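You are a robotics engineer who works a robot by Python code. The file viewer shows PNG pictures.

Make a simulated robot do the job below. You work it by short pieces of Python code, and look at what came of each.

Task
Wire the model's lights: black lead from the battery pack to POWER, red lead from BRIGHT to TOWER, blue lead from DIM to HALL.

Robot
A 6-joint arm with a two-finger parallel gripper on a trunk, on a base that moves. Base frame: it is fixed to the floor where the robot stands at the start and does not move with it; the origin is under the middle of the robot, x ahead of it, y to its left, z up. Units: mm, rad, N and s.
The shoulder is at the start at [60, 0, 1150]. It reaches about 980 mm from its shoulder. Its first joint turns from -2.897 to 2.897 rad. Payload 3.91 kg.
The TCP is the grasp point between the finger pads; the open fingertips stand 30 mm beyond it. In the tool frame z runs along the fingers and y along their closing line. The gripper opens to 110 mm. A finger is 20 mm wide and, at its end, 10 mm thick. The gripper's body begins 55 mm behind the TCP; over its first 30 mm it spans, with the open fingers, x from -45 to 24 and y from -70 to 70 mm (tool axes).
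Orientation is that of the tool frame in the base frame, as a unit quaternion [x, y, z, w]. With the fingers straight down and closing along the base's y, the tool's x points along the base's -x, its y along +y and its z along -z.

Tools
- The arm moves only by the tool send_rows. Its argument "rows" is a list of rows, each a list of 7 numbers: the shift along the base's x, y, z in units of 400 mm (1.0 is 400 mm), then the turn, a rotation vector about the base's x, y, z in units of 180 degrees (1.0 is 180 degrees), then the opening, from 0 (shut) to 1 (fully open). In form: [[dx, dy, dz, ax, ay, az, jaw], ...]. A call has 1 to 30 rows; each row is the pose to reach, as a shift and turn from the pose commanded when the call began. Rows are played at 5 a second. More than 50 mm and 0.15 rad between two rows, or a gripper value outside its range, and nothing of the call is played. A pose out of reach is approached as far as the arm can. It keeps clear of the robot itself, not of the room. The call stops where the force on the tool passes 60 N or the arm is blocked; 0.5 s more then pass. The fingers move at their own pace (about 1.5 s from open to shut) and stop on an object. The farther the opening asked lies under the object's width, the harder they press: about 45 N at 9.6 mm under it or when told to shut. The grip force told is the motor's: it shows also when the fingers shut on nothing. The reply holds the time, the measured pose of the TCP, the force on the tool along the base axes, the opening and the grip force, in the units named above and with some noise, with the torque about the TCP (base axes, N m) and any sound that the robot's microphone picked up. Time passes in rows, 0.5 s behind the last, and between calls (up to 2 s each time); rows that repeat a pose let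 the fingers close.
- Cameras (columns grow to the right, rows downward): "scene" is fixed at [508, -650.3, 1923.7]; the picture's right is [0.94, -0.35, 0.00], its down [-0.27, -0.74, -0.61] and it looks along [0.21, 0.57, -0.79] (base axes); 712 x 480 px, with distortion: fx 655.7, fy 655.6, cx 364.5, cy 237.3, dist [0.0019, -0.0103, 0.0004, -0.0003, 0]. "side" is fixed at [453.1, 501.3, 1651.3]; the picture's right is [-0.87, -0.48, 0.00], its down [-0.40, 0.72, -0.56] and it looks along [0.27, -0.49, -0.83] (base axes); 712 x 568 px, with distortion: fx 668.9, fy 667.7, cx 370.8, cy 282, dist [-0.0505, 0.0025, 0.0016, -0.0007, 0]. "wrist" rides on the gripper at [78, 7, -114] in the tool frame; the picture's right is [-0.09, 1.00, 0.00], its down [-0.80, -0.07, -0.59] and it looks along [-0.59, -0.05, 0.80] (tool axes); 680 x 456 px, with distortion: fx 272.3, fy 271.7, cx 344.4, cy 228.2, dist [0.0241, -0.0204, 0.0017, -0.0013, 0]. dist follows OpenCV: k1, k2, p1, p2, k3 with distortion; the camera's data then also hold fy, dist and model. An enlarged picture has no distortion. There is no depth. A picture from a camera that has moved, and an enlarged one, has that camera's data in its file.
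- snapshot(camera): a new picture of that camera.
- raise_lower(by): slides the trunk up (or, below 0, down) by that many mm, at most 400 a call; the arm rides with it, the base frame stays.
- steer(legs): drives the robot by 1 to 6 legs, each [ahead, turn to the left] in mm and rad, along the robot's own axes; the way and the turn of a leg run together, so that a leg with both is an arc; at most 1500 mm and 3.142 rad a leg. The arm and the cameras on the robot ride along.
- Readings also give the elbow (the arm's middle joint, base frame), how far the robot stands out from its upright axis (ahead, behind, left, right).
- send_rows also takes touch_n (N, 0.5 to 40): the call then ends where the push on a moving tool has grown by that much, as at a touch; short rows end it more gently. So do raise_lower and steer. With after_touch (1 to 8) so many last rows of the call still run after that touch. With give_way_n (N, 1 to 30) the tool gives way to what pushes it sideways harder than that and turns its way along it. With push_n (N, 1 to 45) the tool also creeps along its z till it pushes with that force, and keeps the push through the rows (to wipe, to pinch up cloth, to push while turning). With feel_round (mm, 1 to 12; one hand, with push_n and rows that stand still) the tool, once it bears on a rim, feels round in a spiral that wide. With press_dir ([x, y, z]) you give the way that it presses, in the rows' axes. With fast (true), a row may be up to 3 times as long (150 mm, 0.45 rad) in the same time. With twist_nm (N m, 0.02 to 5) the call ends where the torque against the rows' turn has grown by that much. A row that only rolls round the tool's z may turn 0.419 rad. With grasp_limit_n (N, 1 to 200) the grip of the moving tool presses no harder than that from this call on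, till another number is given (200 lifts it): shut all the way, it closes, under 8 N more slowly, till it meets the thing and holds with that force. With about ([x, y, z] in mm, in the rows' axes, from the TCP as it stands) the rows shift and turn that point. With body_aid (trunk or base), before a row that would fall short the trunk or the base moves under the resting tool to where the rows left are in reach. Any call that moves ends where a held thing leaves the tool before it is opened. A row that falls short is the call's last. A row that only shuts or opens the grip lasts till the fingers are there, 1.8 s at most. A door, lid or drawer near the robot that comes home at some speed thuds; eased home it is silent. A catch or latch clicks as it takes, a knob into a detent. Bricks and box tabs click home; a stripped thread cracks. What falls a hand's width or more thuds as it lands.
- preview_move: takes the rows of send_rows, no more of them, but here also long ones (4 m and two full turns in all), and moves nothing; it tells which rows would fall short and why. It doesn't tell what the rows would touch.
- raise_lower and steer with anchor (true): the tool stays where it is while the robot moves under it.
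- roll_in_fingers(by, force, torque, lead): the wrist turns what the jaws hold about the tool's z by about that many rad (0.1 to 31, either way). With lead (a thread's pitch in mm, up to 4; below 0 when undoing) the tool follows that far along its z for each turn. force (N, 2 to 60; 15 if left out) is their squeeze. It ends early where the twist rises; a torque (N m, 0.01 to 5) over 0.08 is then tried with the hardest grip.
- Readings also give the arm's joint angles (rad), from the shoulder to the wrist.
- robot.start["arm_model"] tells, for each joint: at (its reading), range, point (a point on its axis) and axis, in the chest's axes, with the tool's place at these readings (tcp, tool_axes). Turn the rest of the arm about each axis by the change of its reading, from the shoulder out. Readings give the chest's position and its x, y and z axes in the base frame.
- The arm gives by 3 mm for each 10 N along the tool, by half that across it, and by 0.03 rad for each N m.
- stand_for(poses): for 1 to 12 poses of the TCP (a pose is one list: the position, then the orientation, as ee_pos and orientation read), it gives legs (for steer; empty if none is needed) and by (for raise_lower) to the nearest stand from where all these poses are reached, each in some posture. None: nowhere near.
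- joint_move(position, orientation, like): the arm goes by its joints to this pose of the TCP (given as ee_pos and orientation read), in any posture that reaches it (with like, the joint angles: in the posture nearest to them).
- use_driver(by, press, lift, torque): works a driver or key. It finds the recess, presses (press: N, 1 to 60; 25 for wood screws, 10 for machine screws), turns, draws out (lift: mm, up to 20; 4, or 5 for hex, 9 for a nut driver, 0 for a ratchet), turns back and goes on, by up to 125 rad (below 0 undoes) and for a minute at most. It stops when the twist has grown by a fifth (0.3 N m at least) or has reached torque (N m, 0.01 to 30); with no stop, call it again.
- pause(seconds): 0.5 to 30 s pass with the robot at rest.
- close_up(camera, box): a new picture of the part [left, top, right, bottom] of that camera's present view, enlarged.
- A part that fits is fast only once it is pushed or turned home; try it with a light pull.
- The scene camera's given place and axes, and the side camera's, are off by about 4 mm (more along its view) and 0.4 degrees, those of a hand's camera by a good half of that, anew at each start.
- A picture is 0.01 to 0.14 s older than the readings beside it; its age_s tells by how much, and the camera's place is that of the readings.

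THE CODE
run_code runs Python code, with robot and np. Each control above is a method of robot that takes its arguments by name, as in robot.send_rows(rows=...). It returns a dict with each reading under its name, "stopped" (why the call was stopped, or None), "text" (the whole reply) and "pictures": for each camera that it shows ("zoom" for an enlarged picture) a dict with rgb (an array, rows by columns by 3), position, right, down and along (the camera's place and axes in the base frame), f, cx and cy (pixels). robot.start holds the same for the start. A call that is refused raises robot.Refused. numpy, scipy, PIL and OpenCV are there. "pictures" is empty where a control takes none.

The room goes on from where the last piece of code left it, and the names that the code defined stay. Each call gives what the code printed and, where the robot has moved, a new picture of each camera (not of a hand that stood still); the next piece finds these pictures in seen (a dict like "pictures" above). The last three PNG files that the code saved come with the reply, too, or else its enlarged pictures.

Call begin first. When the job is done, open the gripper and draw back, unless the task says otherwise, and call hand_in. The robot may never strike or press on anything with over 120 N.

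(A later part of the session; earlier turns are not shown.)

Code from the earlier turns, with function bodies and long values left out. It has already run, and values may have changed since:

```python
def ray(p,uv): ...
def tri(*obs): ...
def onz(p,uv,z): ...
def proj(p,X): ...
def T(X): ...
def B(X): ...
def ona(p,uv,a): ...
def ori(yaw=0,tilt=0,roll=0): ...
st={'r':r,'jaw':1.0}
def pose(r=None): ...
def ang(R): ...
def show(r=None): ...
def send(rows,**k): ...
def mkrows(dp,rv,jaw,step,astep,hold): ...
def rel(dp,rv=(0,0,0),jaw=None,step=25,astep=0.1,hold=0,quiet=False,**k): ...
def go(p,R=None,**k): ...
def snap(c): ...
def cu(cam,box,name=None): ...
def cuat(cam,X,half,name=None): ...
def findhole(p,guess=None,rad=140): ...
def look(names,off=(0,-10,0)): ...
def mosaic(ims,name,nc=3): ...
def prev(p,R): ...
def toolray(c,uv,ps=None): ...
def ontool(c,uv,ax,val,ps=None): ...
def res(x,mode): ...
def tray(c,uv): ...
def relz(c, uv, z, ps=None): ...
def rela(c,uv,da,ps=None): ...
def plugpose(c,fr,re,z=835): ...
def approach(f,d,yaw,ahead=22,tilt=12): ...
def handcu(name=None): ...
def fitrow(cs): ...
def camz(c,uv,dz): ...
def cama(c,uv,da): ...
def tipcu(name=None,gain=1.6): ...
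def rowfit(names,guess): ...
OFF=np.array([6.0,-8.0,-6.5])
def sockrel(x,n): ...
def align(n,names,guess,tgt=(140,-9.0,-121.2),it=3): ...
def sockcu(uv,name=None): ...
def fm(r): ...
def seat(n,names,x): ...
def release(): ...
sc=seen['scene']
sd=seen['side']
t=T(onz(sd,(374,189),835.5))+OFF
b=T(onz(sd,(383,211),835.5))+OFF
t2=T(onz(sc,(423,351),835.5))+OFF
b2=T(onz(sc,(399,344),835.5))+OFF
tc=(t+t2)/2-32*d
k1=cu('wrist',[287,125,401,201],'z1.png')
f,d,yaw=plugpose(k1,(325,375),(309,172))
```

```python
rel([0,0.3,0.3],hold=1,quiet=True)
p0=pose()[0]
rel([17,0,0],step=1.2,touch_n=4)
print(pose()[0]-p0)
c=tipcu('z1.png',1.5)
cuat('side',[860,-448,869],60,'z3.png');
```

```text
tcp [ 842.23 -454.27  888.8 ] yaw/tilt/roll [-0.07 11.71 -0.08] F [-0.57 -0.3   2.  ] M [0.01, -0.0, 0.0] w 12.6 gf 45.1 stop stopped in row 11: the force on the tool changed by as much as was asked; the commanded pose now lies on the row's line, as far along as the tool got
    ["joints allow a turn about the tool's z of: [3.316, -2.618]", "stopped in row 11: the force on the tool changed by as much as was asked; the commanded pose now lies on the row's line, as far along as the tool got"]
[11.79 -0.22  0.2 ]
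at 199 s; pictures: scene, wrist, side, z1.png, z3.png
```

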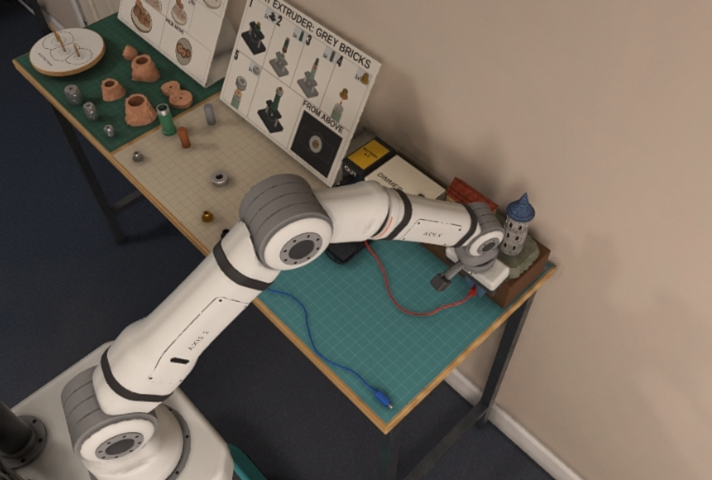

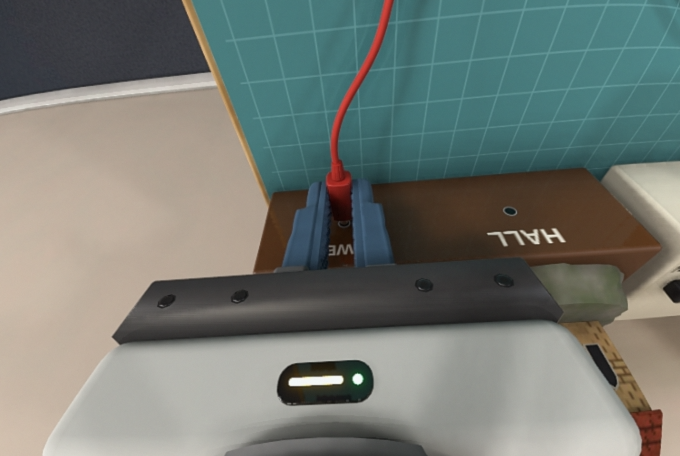

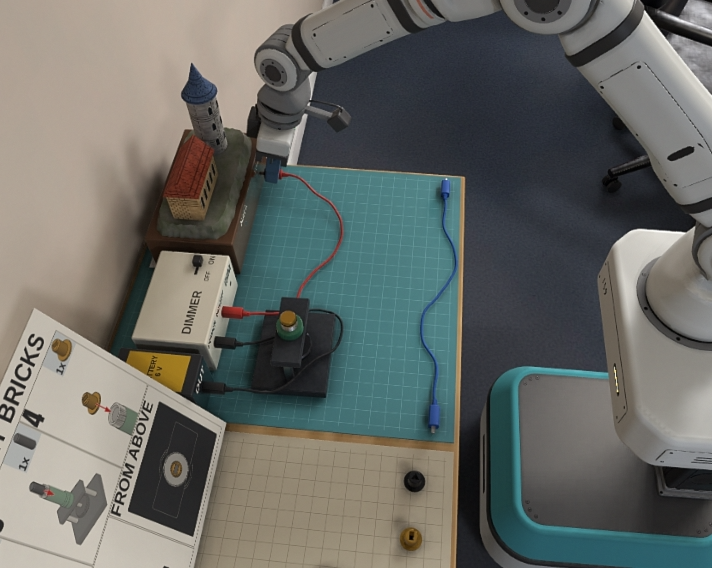

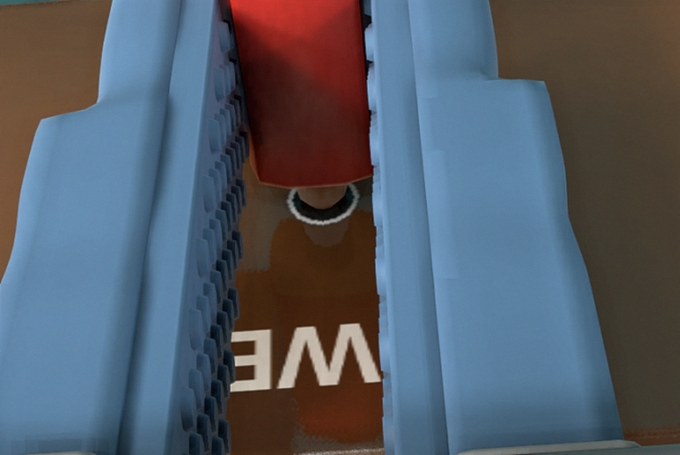

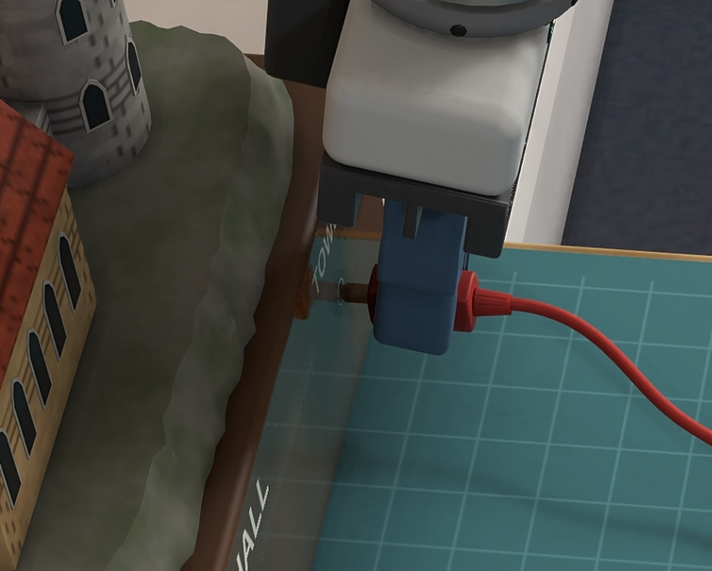

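```python
rel([0,0,0.8],hold=3)
rel([4,0,0],step=0.7,hold=3,touch_n=16)
rel([4,0,0],step=0.7,hold=3,touch_n=12)
c=tipcu('z1.png',1.5)
cuat('side',[860,-448,869],60,'z3.png');
```

```text
tcp [ 842.23 -454.27  889.  ] yaw/tilt/roll [-0.17 11.49 -0.03] F [ 0.1  -0.26 -0.9 ] M [-0.01, 0.01, -0.02] w 12.6 gf 45.0 stop None
    ['mean force: [0.19, -0.62, -0.34]', "joints allow a turn about the tool's z of: [3.316, -2.618]"]
tcp [ 844.76 -453.95  888.  ] yaw/tilt/roll [-0.06 11.37 -0.01] F [-3.74 -0.34 -1.6 ] M [-0.02, 0.17, -0.02] w 12.6 gf 44.8 stop None
    ['mean force: [-3.26, -1.04, -2.25]', "joints allow a turn about the tool's z of: [3.316, -2.618]"]
tcp [ 846.24 -453.83  888.5 ] yaw/tilt/roll [ 0.04 10.91  0.07] F [-8.48  1.07 -1.4 ] M [0.05, 0.25, 0.02] w 12.6 gf 45.1 stop None
    ['mean force: [-9.21, -2.23, -1.45]', "joints allow a turn about the tool's z of: [3.316, -2.618]"]
at 204 s; pictures: scene, wrist, side, z1.png, z3.png
```

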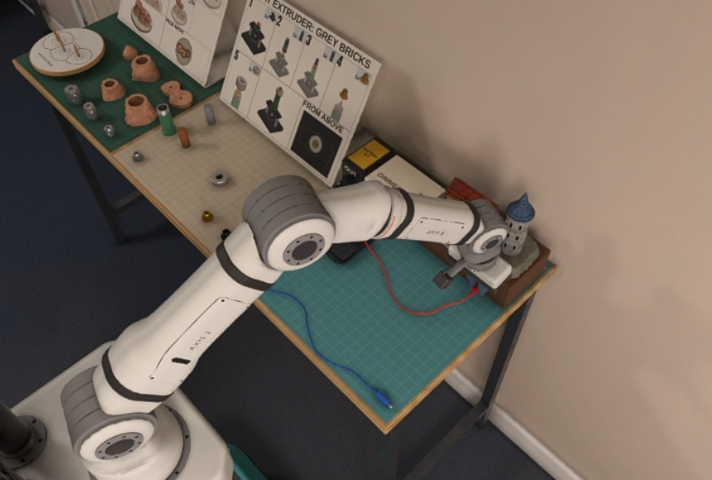

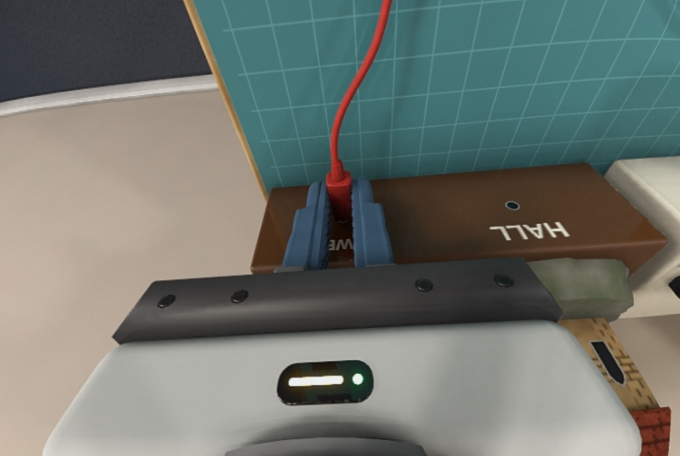

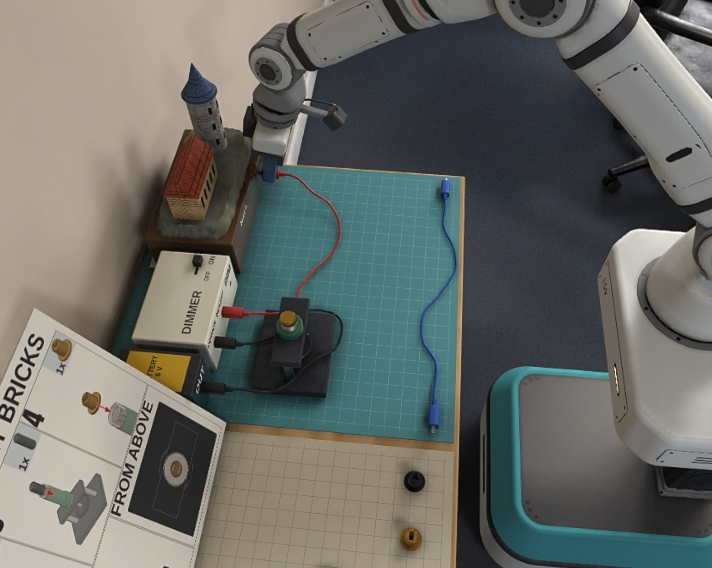

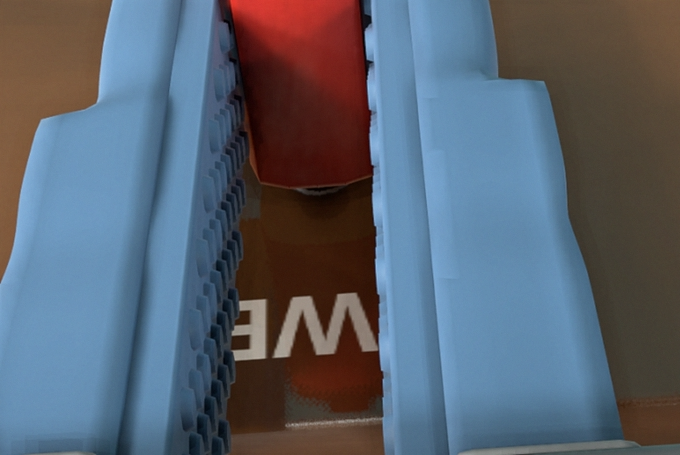

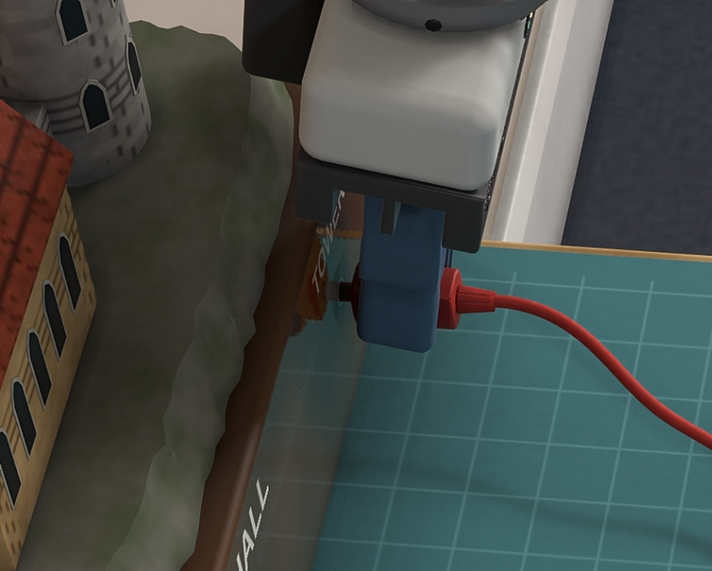

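```python
def pushhome(n=10):
    for i in range(n):
        r=rel([1.1,0,0],step=0.6,hold=3,quiet=True);F=fm(r)
        print('F',F,pose()[0],[l for l in r['text'].split('\n') if 'heard' in l])
        if F[0]<-15:break
pushhome()
c=tipcu('z1.png',1.5)
cuat('side',[860,-448,869],60,'z3.png');
```

```text
F [-8.84  1.34 -0.87] [ 846.24 -453.83  888.5 ] []
F [-11.15   0.14  -1.1 ] [ 846.76 -453.62  888.8 ] []
F [-9.57 -1.3  -1.54] [ 849.1 -453.   888.7] []
F [-8.78  0.25 -1.25] [ 851.38 -454.54  888.1 ] ['heard: snap']
F [-10.85   0.02  -0.95] [ 851.79 -454.61  888.2 ] []
F [-11.69   0.14  -0.57] [ 851.79 -454.61  888.2 ] []
F [-14.86   0.09  -1.23] [ 851.88 -454.65  888.2 ] []
F [-16.86   1.63  -0.49] [ 850.79 -454.39  889.3 ] []
at 212 s; pictures: scene, wrist, side, z1.png, z3.png
```

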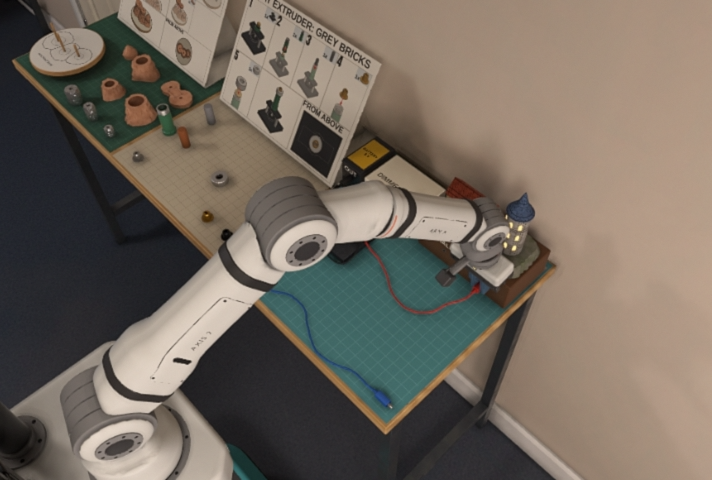

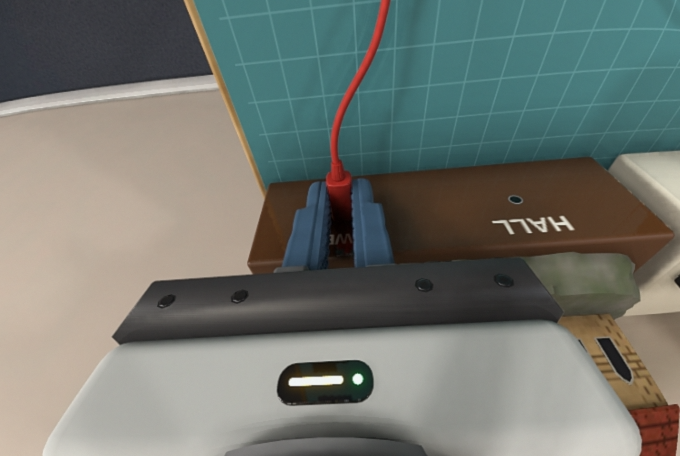

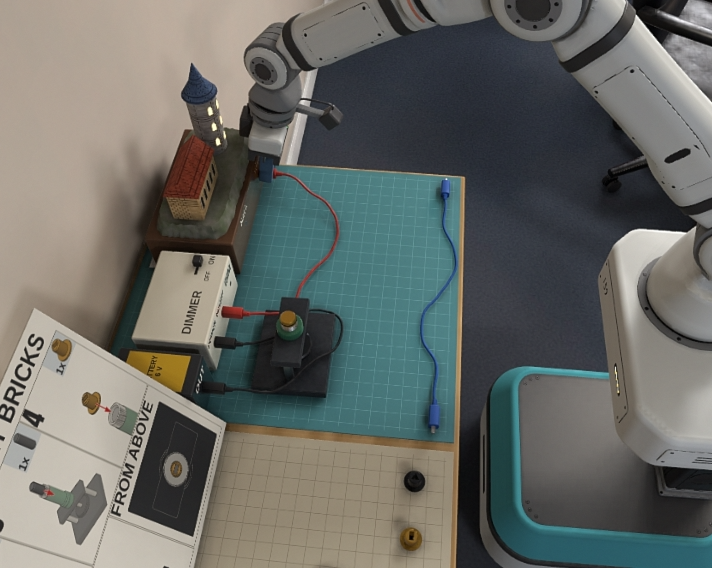

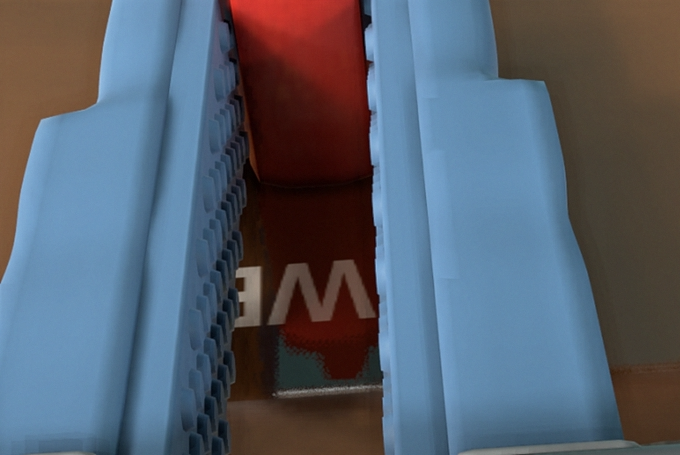

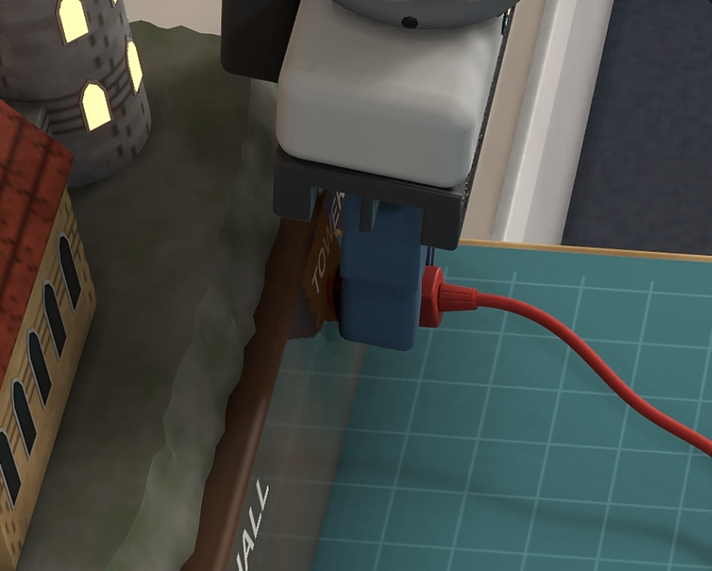

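```python
release()
go([720,-330,1010],ori(20,12))
go([600,-130,990],ori(80,12),jaw=0.28)
go([571,-89,940],ori(88.5,12))
go([571,-89,888],ori(88.5,12),hold=2)
print(st['r']['joint angles'])
k1=cu('wrist',[287,125,401,201],'z1.png')
```

```text
[-8.8   0.57  0.2 ]
[-1.63  0.5  -2.29]
tcp [ 850.37 -454.1   889.6 ] yaw/tilt/roll [-0.09 11.77 -0.33] F [-0.04  0.67  0.4 ] M [0.02, 0.02, 0.01] w 21.7 gf 0.1 stop None
    ['mean force: [-0.19, 0.09, -0.55]', "joints allow a turn about the tool's z of: [3.316, -2.618]"]
tcp [ 816.38 -455.03  989.  ] yaw/tilt/roll [-0.09 11.88 -0.35] F [ 0.42 -0.29 -0.5 ] M [-0.02, 0.01, 0.01] w 21.7 gf 0.1 stop None
    ["joints allow a turn about the tool's z of: [3.316, -2.618]"]
tcp [ 720.78 -329.3  1009.9 ] yaw/tilt/roll [20.22 11.83  0.2 ] F [-0.13 -0.05 -0.1 ] M [0.04, 0.01, 0.01] w 21.7 gf 0.0 stop None
    ["joints allow a turn about the tool's z of: [3.491, -2.269]"]
tcp [ 598.55 -129.09  990.1 ] yaw/tilt/roll [79.81 11.92 -0.08] F [-0.11 -0.5  -0.1 ] M [0.02, 0.0, -0.01] w 30.5 gf 0.0 stop None
    ["joints allow a turn about the tool's z of: [4.363, -1.571]"]
tcp [570.72 -88.75 938.  ] yaw/tilt/roll [88.65 12.01  0.05] F [ 1.17 -0.07  0.2 ] M [0.01, -0.05, -0.01] w 30.5 gf 0.1 stop None
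    ["joints allow a turn about the tool's z of: [4.363, -1.571]"]
tcp [570.66 -89.16 890.2 ] yaw/tilt/roll [88.65 12.16  0.02] F [ 0.28 -0.12  0.  ] M [-0.03, 0.0, -0.02] w 30.5 gf 0.1 stop None
    ['mean force: [-0.01, 0.18, -0.58]', "joints allow a turn about the tool's z of: [4.538, -1.396]"]
[-0.368, 0.328, 0.0, 2.264, 0.414, 0.506, -1.532]
at 226 s; pictures: scene, wrist, side, z1.png
```

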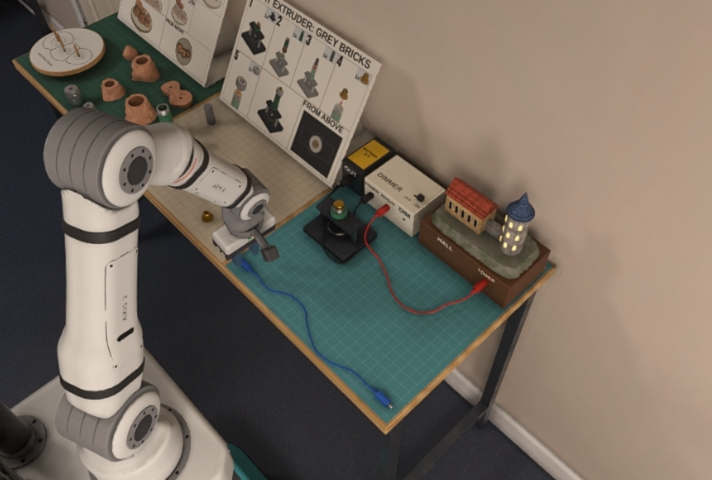

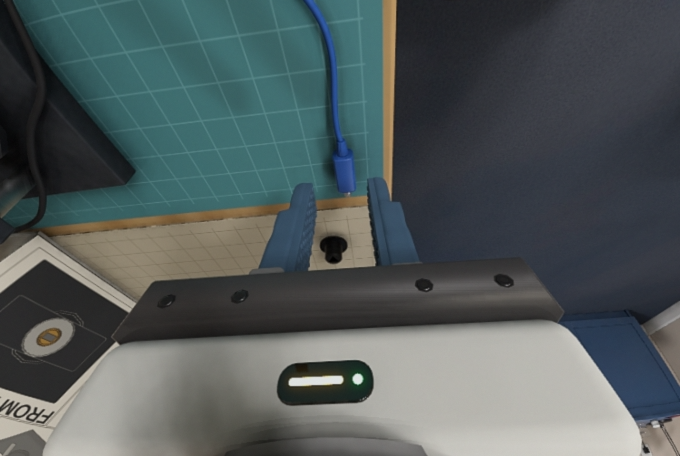

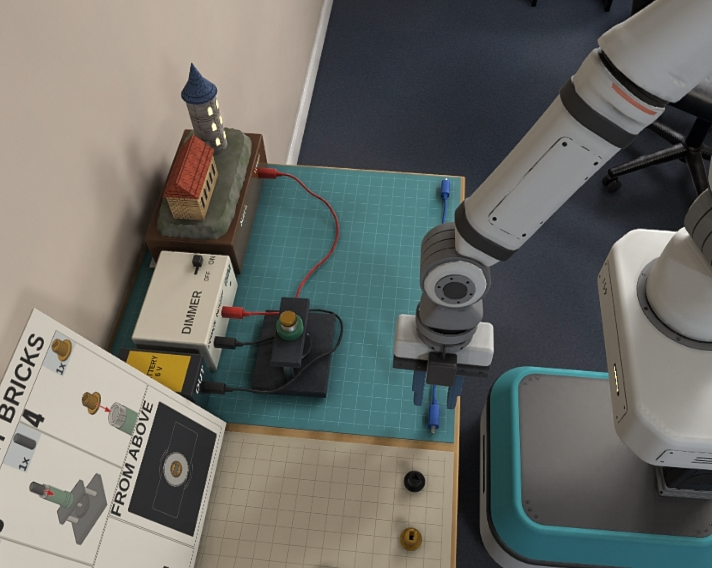

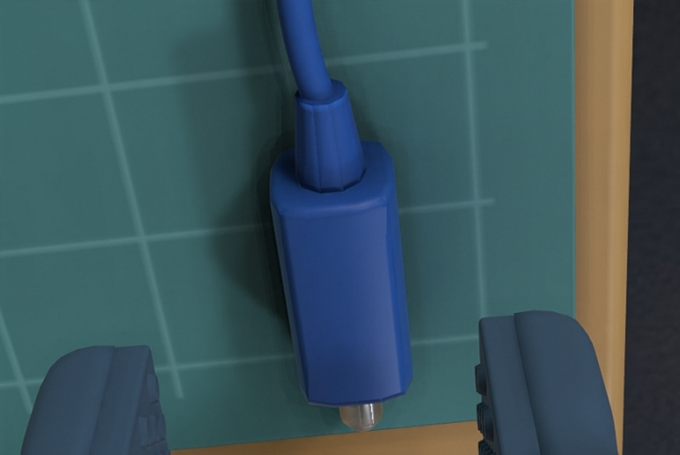

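```python
f,d,yaw=plugpose(k1,(355,404),(334,214))
approach(f,d,yaw,ahead=22.5)
k2=handcu('z1.png')
rel([0,0,0],jaw=0.0,hold=3,grasp_limit_n=50)
rel([0,0,42],step=10)
go([595,-105,960],ori(80,12),step=15)
go([670,-190,1000],ori(50,12),step=15)
go([760,-260,980],ori(12,12),step=15)
go([812,-255,930],ori(0,12),step=12)
go([822,-238,891],ori(0,12),step=10,hold=1,touch_n=5)
k4=handcu('z2.png')
cuat('side',[740,-300,850],140,'z3.png');
```

```text
front [ -1.86  29.51 -55.2 ] rear [ -2.44   2.18 -55.2 ] len 27.343172170719274 yaw 88.79692648046117
tcp [569.34 -82.91 864.1 ] yaw/tilt/roll [88.82 12.1   0.1 ] F [ 0.04 -0.67 -1.5 ] M [-0.01, 0.03, -0.03] w 30.5 gf 0.0 stop None
    ["joints allow a turn about the tool's z of: [4.538, -1.396]"]
tcp [570.22 -84.39 853.  ] yaw/tilt/roll [88.82 12.1   0.1 ] F [0.12 0.28 1.1 ] M [-0.0, -0.01, -0.01] w 30.5 gf 0.0 stop stopped in row 7: the force on the tool changed by as much as was asked; the commanded pose now lies on the row's line, as far along as the tool got
    ["joints allow a turn about the tool's z of: [4.538, -1.396]", "stopped in row 7: the force on the tool changed by as much as was asked; the commanded pose now lies on the row's line, as far along as the tool got"]
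tcp [568.27 -83.1  853.4 ] yaw/tilt/roll [88.66 12.1   0.11] F [-0.18  0.08  0.1 ] M [0.03, 0.01, 0.04] w 30.5 gf 0.1 stop None
    ["joints allow a turn about the tool's z of: [4.538, -1.396]"]
tcp [568.75 -82.77 853.1 ] yaw/tilt/roll [88.66 12.1   0.11] F [-0.55 -0.52  0.1 ] M [-0.01, 0.02, 0.0] w 12.8 gf 45.1 stop None
    ['mean force: [0.08, 0.06, -0.05]', "joints allow a turn about the tool's z of: [4.538, -1.396]"]
tcp [569.54 -81.69 898.6 ] yaw/tilt/roll [88.66 12.1   0.11] F [-0.72  0.1   0.3 ] M [0.05, 0.03, -0.02] w 12.8 gf 45.1 stop None
    ["joints allow a turn about the tool's z of: [4.538, -1.396]"]
tcp [ 593.74 -106.28  956.  ] yaw/tilt/roll [80.07 12.27  0.01] F [-0.11 -0.5   0.2 ] M [-0.03, 0.01, 0.0] w 12.8 gf 45.1 stop None
    ["joints allow a turn about the tool's z of: [4.189, -1.571]"]
tcp [ 672.18 -189.98 1001.8 ] yaw/tilt/roll [49.68 11.64  0.08] F [-1.31  0.24  0.  ] M [0.02, 0.0, -0.01] w 12.8 gf 44.8 stop None
    ["joints allow a turn about the tool's z of: [3.84, -2.094]"]
tcp [ 758.88 -259.94  980.9 ] yaw/tilt/roll [12.45 12.13 -0.19] F [ 0.5  -0.11  0.  ] M [-0.0, -0.01, -0.02] w 12.8 gf 45.2 stop None
    ["joints allow a turn about the tool's z of: [3.142, -2.618]"]
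tcp [ 812.15 -254.53  928.6 ] yaw/tilt/roll [-0.05 11.86  0.12] F [-0.21 -0.24  0.2 ] M [-0.0, -0.01, -0.07] w 12.8 gf 44.6 stop None
    ["joints allow a turn about the tool's z of: [2.967, -2.967]"]
tcp [ 822.3 -239.2  893. ] yaw/tilt/roll [-0.05 11.86  0.12] F [-0.61  0.59 -1.  ] M [0.02, -0.04, 0.01] w 12.8 gf 44.9 stop None
    ["joints allow a turn about the tool's z of: [2.793, -2.967]"]
at 242 s; pictures: scene, wrist, side, z1.png, z2.png, z3.png
```

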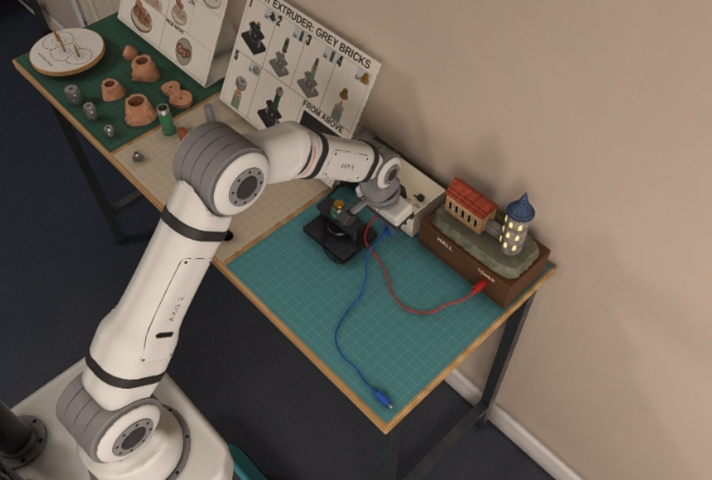

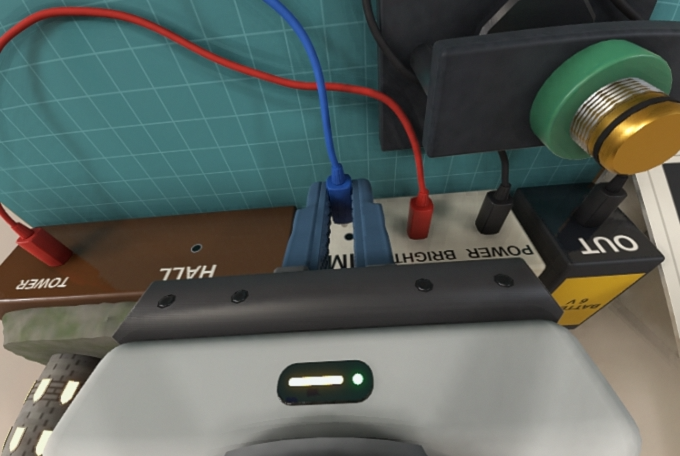

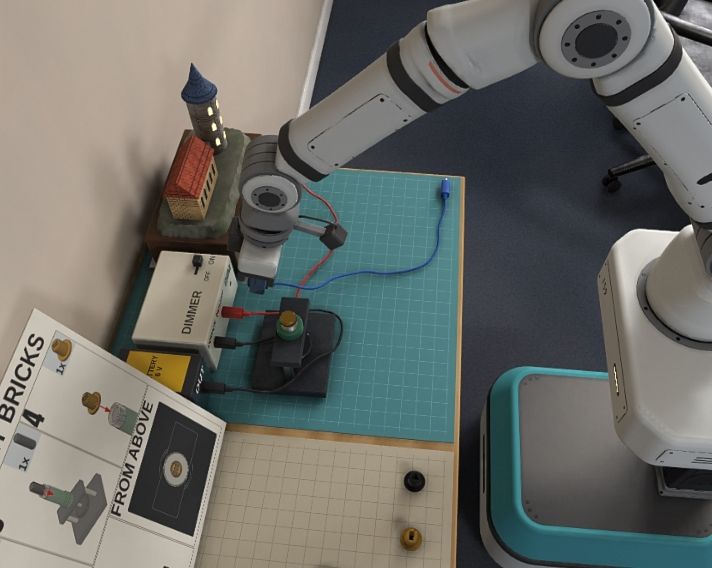

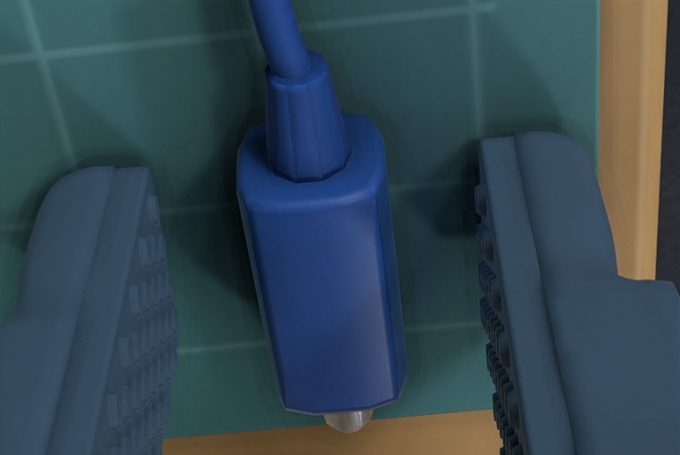

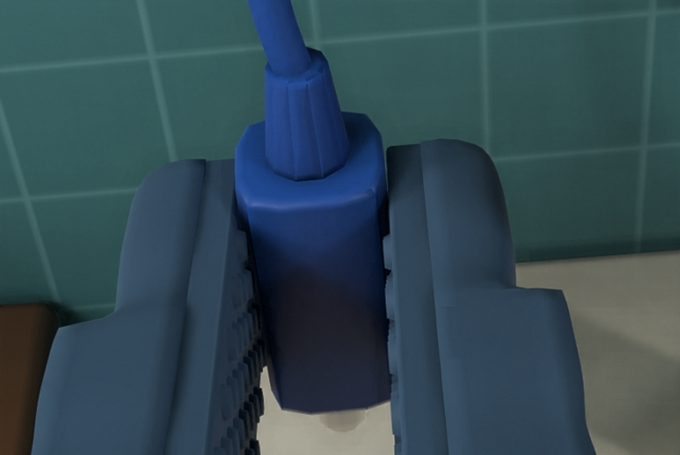

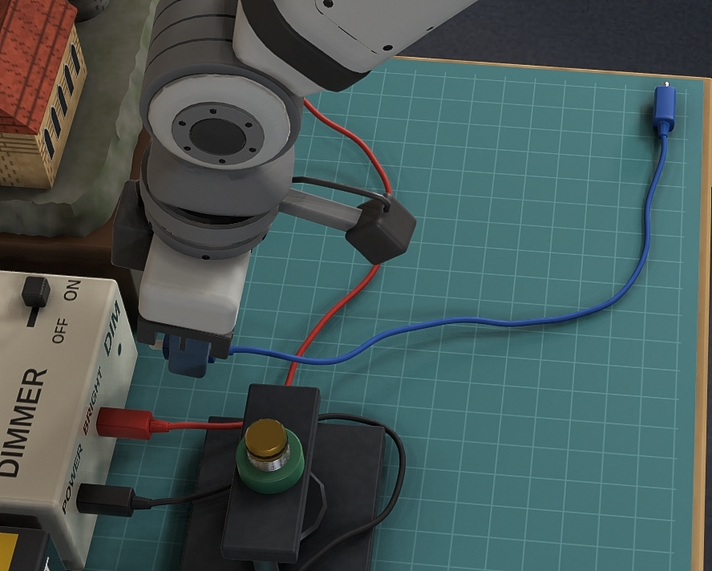

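```python
x=align('DIM',['HALL','DIM'],[149,156,-125])
c=tipcu('z1.png',1.0)
p0=pose()[0]
rel([14,0,0],step=1.2,touch_n=4)
print(pose()[0]-p0)
c=tipcu('z2.png',1.0)
```

```text
fit [ 149.39  155.98 -125.09] [-1.35 -1.62] res 0.0323388176051498
cam [ 721.98 -234.2   986.6 ] OUT at [871.37 -78.22 861.51]
DIM rel [ 149.61   -7.12 -124.83] err [ 9.61  1.88 -3.63] tilt [-0.05 11.86  0.12]
fit [ 139.59  152.81 -120.15] [-1.74 -2.02] res 0.040499863377077415
cam [ 731.42 -230.56  982.4 ] OUT at [871.   -77.75 862.25]
DIM rel [ 139.87  -10.29 -119.82] err [-0.13 -1.29  1.38] tilt [-0.08 12.15 -0.17]
fit [ 139.89  154.82 -121.9 ] [-0.84 -0.97] res 0.019348339622120035
cam [ 731.58 -232.7   984.8 ] OUT at [871.47 -77.88 862.9 ]
DIM rel [ 140.03   -8.28 -121.74] err [ 0.03  0.72 -0.54] tilt [-0.08 12.15 -0.17]
fit [ 140.03  153.86 -121.77] [-1.47 -1.7 ] res 0.033956969403470344
cam [ 731.54 -231.27  982.4 ] OUT at [871.58 -77.41 860.63]
DIM rel [ 140.27   -9.24 -121.5 ] err [ 0.27 -0.24 -0.3 ] tilt [-0.08 12.15 -0.17]
tcp [ 842.5 -237.4  887.5] yaw/tilt/roll [-0.07 12.04 -0.15] F [ 1.14 -0.39 -1.2 ] M [-0.04, 0.03, -0.04] w 12.8 gf 44.4 stop stopped in row 11: the force on the tool changed by as much as was asked; the commanded pose now lies on the row's line, as far along as the tool got
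    ["joints allow a turn about the tool's z of: [2.793, -2.967]", "stopped in row 11: the force on the tool changed by as much as was asked; the commanded pose now lies on the row's line, as far along as the tool got"]
[11.81 -0.66 -1.4 ]
at 248 s; pictures: scene, wrist, side, z1.png, z2.png
```

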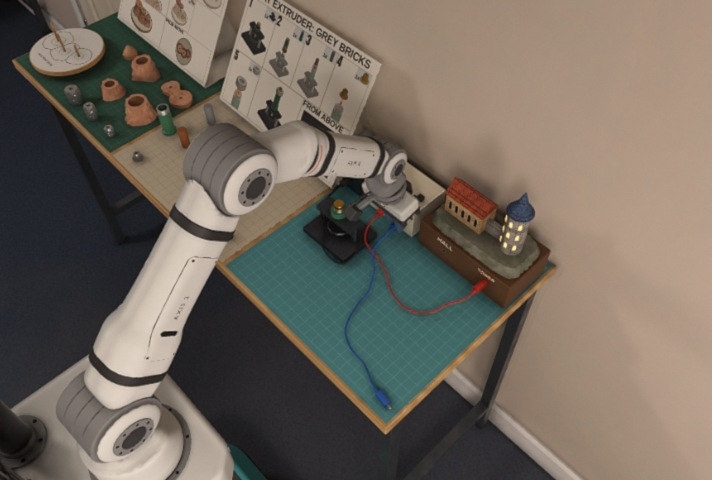

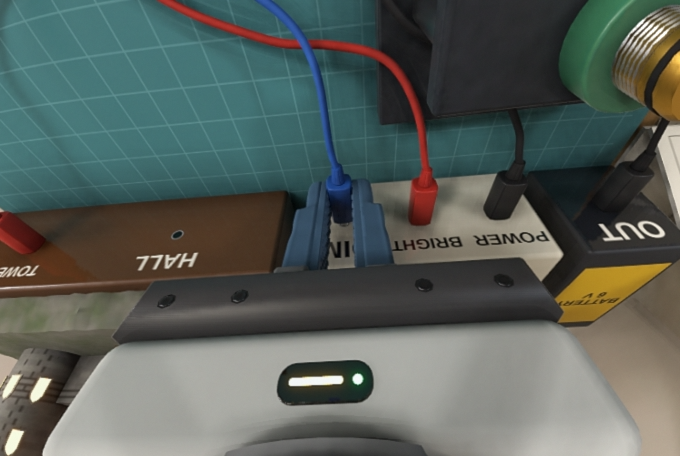

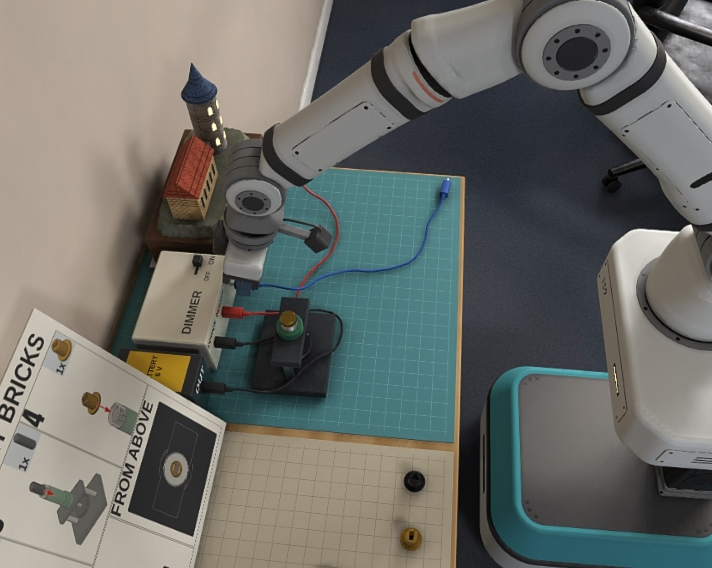

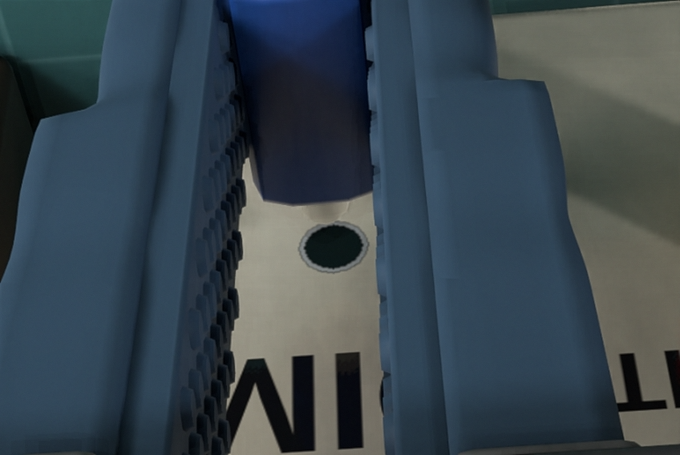

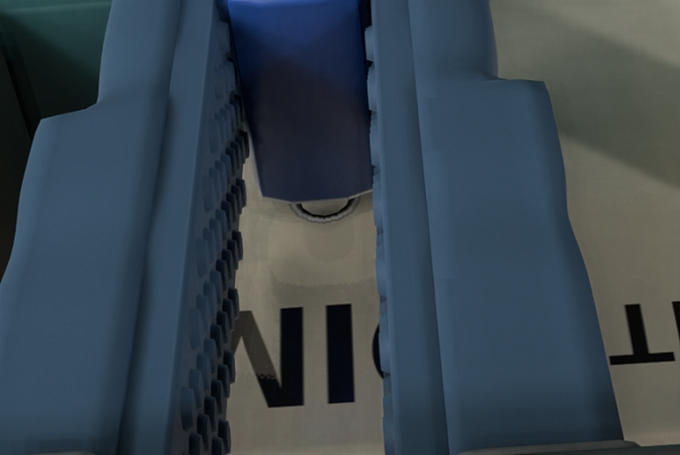

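```python
rel([7.5,0,0],step=0.7,hold=3,touch_n=18)
pushhome()
c=tipcu('z1.png',1.0)
```

```text
tcp [ 845.59 -236.56  887.2 ] yaw/tilt/roll [-0.07 11.35 -0.12] F [-11.02   0.98  -0.4 ] M [0.05, 0.27, 0.01] w 12.7 gf 45.2 stop None
    ['mean force: [-10.36, -3.52, -0.97]', "joints allow a turn about the tool's z of: [2.793, -2.967]"]
F [-9.06 -0.28 -1.47] [ 846.51 -237.95  887.5 ] []
F [-9.12 -0.14 -1.21] [ 848.62 -237.12  887.6 ] ['heard: snap']
F [-9.11  0.99 -1.18] [ 849.01 -236.96  887.3 ] []
F [-9.27  1.12 -1.15] [ 849.01 -236.96  887.3 ] []
F [-14.43   0.06  -0.81] [ 849.14 -236.91  887.4 ] []
F [-16.26   1.38  -0.84] [ 849.14 -236.91  887.4 ] []
at 258 s; pictures: scene, wrist, side, z1.png
```

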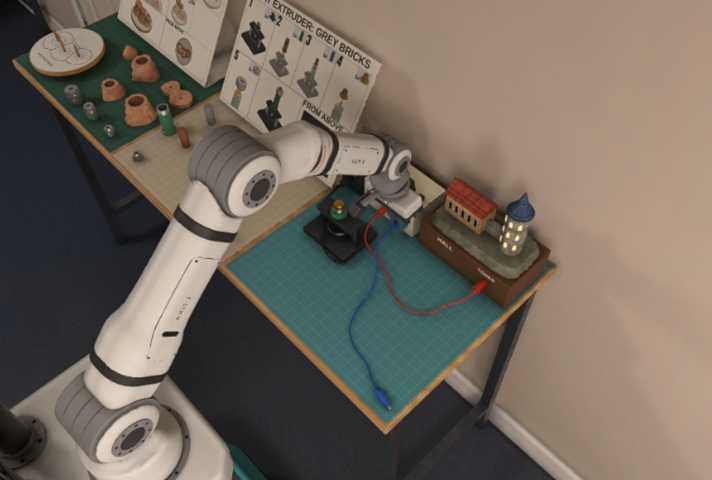

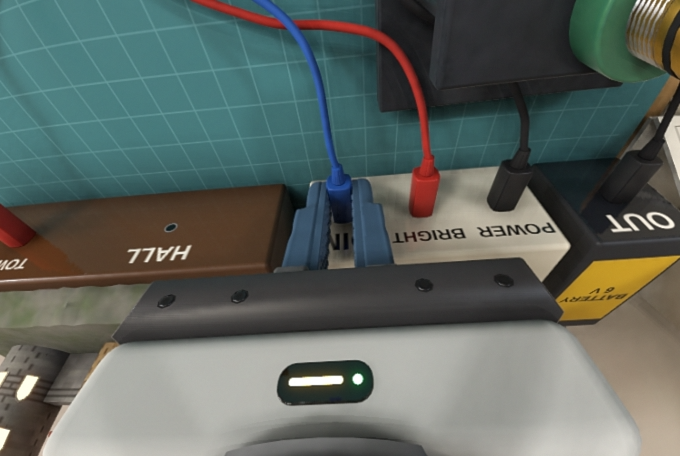

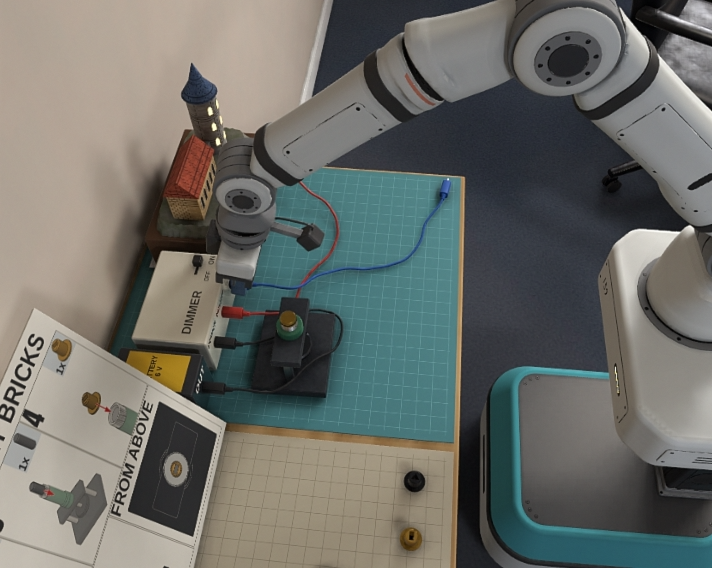

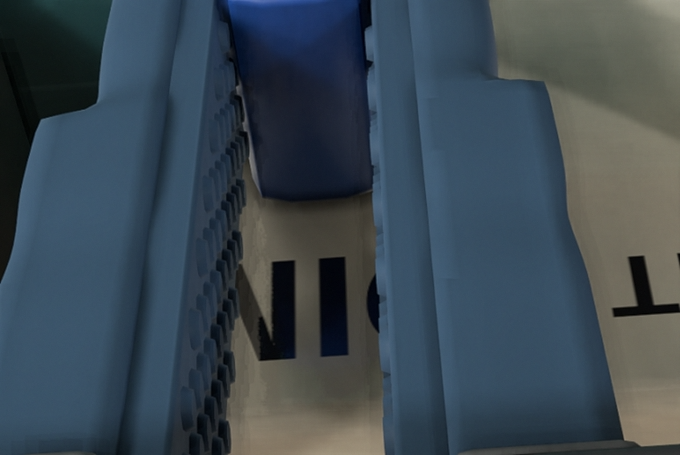

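```python
release()
sc=seen['scene'];sd=seen['side']
t=T(onz(sd,(448,178),835.5))+OFF;b=T(onz(sd,(442,200),835.5))+OFF;print(t,b)
t2=T(onz(sc,(391,409),835.5))+OFF;b2=T(onz(sc,(376,387),835.5))+OFF;print(t2,b2)
d=(t-b)+(t2-b2);yaw=np.degrees(np.arctan2(d[1],d[0]));d/=np.linalg.norm(d);print(yaw)
tc=(t+t2)/2-32*d
go([690,-350,1000],ori(-50,12))
go([tc[0],tc[1],950],ori(yaw,12),jaw=0.28)
go([tc[0],tc[1],888],ori(yaw,12),hold=2)
print(st['r']['joint angles'])
k1=cu('wrist',[287,125,401,201],'z1.png')
```

```text
[-7.69 -0.31 -1.19]
[-0.92 -0.16 -4.22]
tcp [ 849.14 -236.91  886.8 ] yaw/tilt/roll [ 0.04 11.82 -0.12] F [ 0.33 -0.25 -0.3 ] M [0.0, 0.01, -0.01] w 21.8 gf 0.1 stop None
    ['mean force: [-0.41, -0.14, -0.3]', "joints allow a turn about the tool's z of: [2.793, -2.967]"]
tcp [ 815.03 -237.13  988.7 ] yaw/tilt/roll [-0.04 12.22  0.16] F [-0.46  0.2  -0.2 ] M [0.02, 0.0, 0.01] w 21.8 gf 0.1 stop None
    ["joints allow a turn about the tool's z of: [2.793, -2.967]"]
[ 567.3 -504.   829. ] [ 575.56 -454.54  829.  ]
[ 567.74 -503.86  829.  ] [ 577.76 -456.27  829.  ]
-100.66098838847594
tcp [ 690.21 -351.45 1000.  ] yaw/tilt/roll [-50.12  12.05  -0.1 ] F [ 0.65 -0.5  -0.6 ] M [0.01, 0.01, 0.0] w 21.8 gf 0.0 stop None
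    ["joints allow a turn about the tool's z of: [2.094, -3.84]"]
tcp [ 572.24 -471.36  950.2 ] yaw/tilt/roll [-100.76   11.67   -0.08] F [ 0.07  0.41 -0.8 ] M [-0.01, -0.03, 0.0] w 30.3 gf 0.1 stop None
    ["joints allow a turn about the tool's z of: [1.396, -4.538]"]
tcp [ 574.52 -473.88  888.7 ] yaw/tilt/roll [-100.61   11.83   -0.11] F [-0.15 -0.59 -0.4 ] M [-0.02, -0.0, 0.0] w 30.3 gf 0.0 stop None
    ['mean force: [0.08, 0.49, -0.31]', "joints allow a turn about the tool's z of: [1.222, -4.712]"]
[0.401, 0.36, 0.0, 2.213, -0.386, 0.56, 1.686]
at 271 s; pictures: scene, wrist, side, z1.png
```

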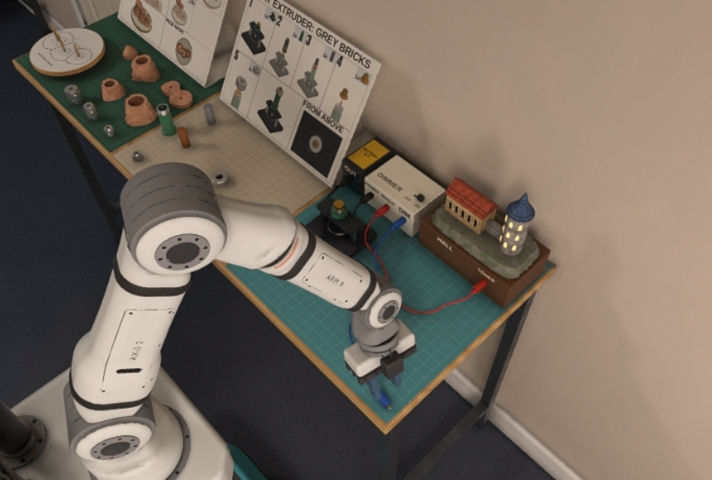

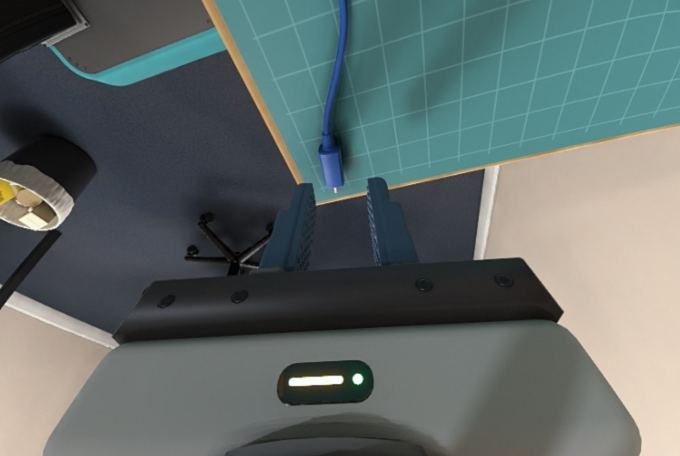

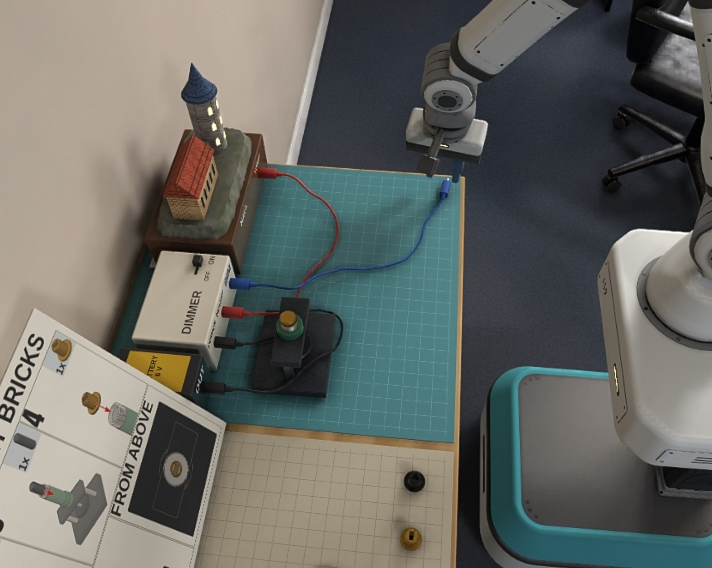

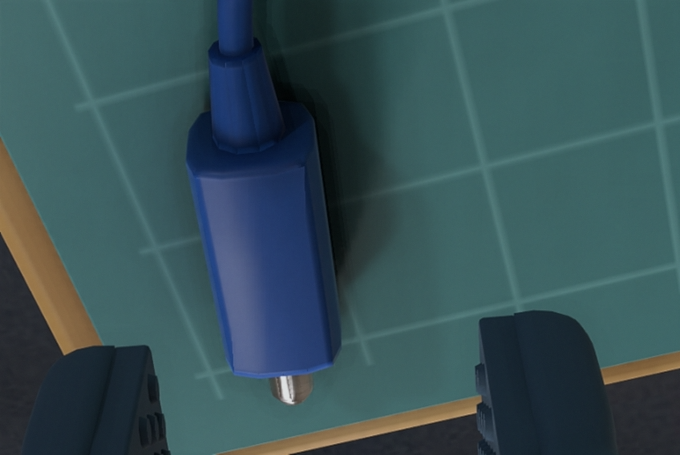

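```python
f,d,yaw=plugpose(k1,(283,373),(252,173))
approach(f,d,yaw,ahead=22.5)
k2=handcu('z1.png')
rel([0,0,0],jaw=0.0,hold=3,grasp_limit_n=50)
rel([6,12,45],step=10)
go([670,-430,925],ori(-50,12),step=12)
go([765,-375,925],ori(-8,12),step=12)
go([810,-350,910],ori(0,12),step=10)
go([820,-349,890],ori(0,12),step=8,hold=1,touch_n=5)
k4=handcu('z2.png')
cuat('side',[780,-330,870],120,'z3.png');
```

```text
front [ -9.51 -20.71 -53.7 ] rear [ -4.66   6.07 -53.7 ] len 27.214598608897283 yaw -100.27006063479942
tcp [ 568.94 -471.68  865.3 ] yaw/tilt/roll [-100.19   12.24   -0.12] F [-0.37 -0.6   0.3 ] M [-0.01, 0.0, -0.01] w 30.3 gf 0.1 stop None
    ["joints allow a turn about the tool's z of: [1.222, -4.712]"]
tcp [ 568.86 -471.1   853.6 ] yaw/tilt/roll [-100.19   12.24   -0.12] F [0.26 0.1  2.  ] M [-0.02, -0.02, 0.0] w 30.3 gf 0.1 stop stopped in row 8: the force on the tool changed by as much as was asked; the commanded pose now lies on the row's line, as far along as the tool got
    ["joints allow a turn about the tool's z of: [1.222, -4.712]", "stopped in row 8: the force on the tool changed by as much as was asked; the commanded pose now lies on the row's line, as far along as the tool got"]
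tcp [ 568.44 -470.81  853.8 ] yaw/tilt/roll [-100.03   12.24   -0.14] F [-0.42  0.29  0.8 ] M [0.0, 0.03, -0.01] w 30.3 gf 0.1 stop None
    ["joints allow a turn about the tool's z of: [1.222, -4.712]"]
tcp [ 568.58 -470.75  853.7 ] yaw/tilt/roll [-100.19   12.24   -0.12] F [-0.1   1.79  0.4 ] M [-0.02, 0.01, 0.01] w 12.7 gf 44.8 stop None
    ['mean force: [0.13, 0.17, 0.09]', "joints allow a turn about the tool's z of: [1.222, -4.712]"]
tcp [ 573.99 -459.04  898.9 ] yaw/tilt/roll [-100.03   12.24   -0.14] F [0.49 0.12 0.  ] M [-0.02, -0.02, 0.01] w 12.6 gf 44.7 stop None
    ["joints allow a turn about the tool's z of: [1.222, -4.712]"]
tcp [ 671.04 -431.44  925.6 ] yaw/tilt/roll [-49.99  12.25   0.05] F [ 0.34  0.29 -1.4 ] M [0.0, 0.01, 0.02] w 12.7 gf 44.5 stop None
    ["joints allow a turn about the tool's z of: [2.094, -3.665]"]
tcp [ 763.4  -370.72  925.2 ] yaw/tilt/roll [-8.11 11.83  0.14] F [-0.3 -0.2 -0.1] M [0.01, -0.0, 0.01] w 12.7 gf 45.5 stop None
    ["joints allow a turn about the tool's z of: [2.967, -2.967]"]
tcp [ 811.62 -351.34  909.  ] yaw/tilt/roll [ 0.06 11.97  0.08] F [ 0.55 -0.24  0.1 ] M [-0.02, -0.0, -0.02] w 12.7 gf 45.2 stop None
    ["joints allow a turn about the tool's z of: [3.142, -2.793]"]
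tcp [ 819.67 -349.38  890.7 ] yaw/tilt/roll [ 0.06 11.97  0.08] F [-0.03 -0.31  0.1 ] M [0.0, -0.02, -0.01] w 12.7 gf 44.8 stop None
    ["joints allow a turn about the tool's z of: [3.142, -2.793]"]
at 285 s; pictures: scene, wrist, side, z1.png, z2.png, z3.png
```

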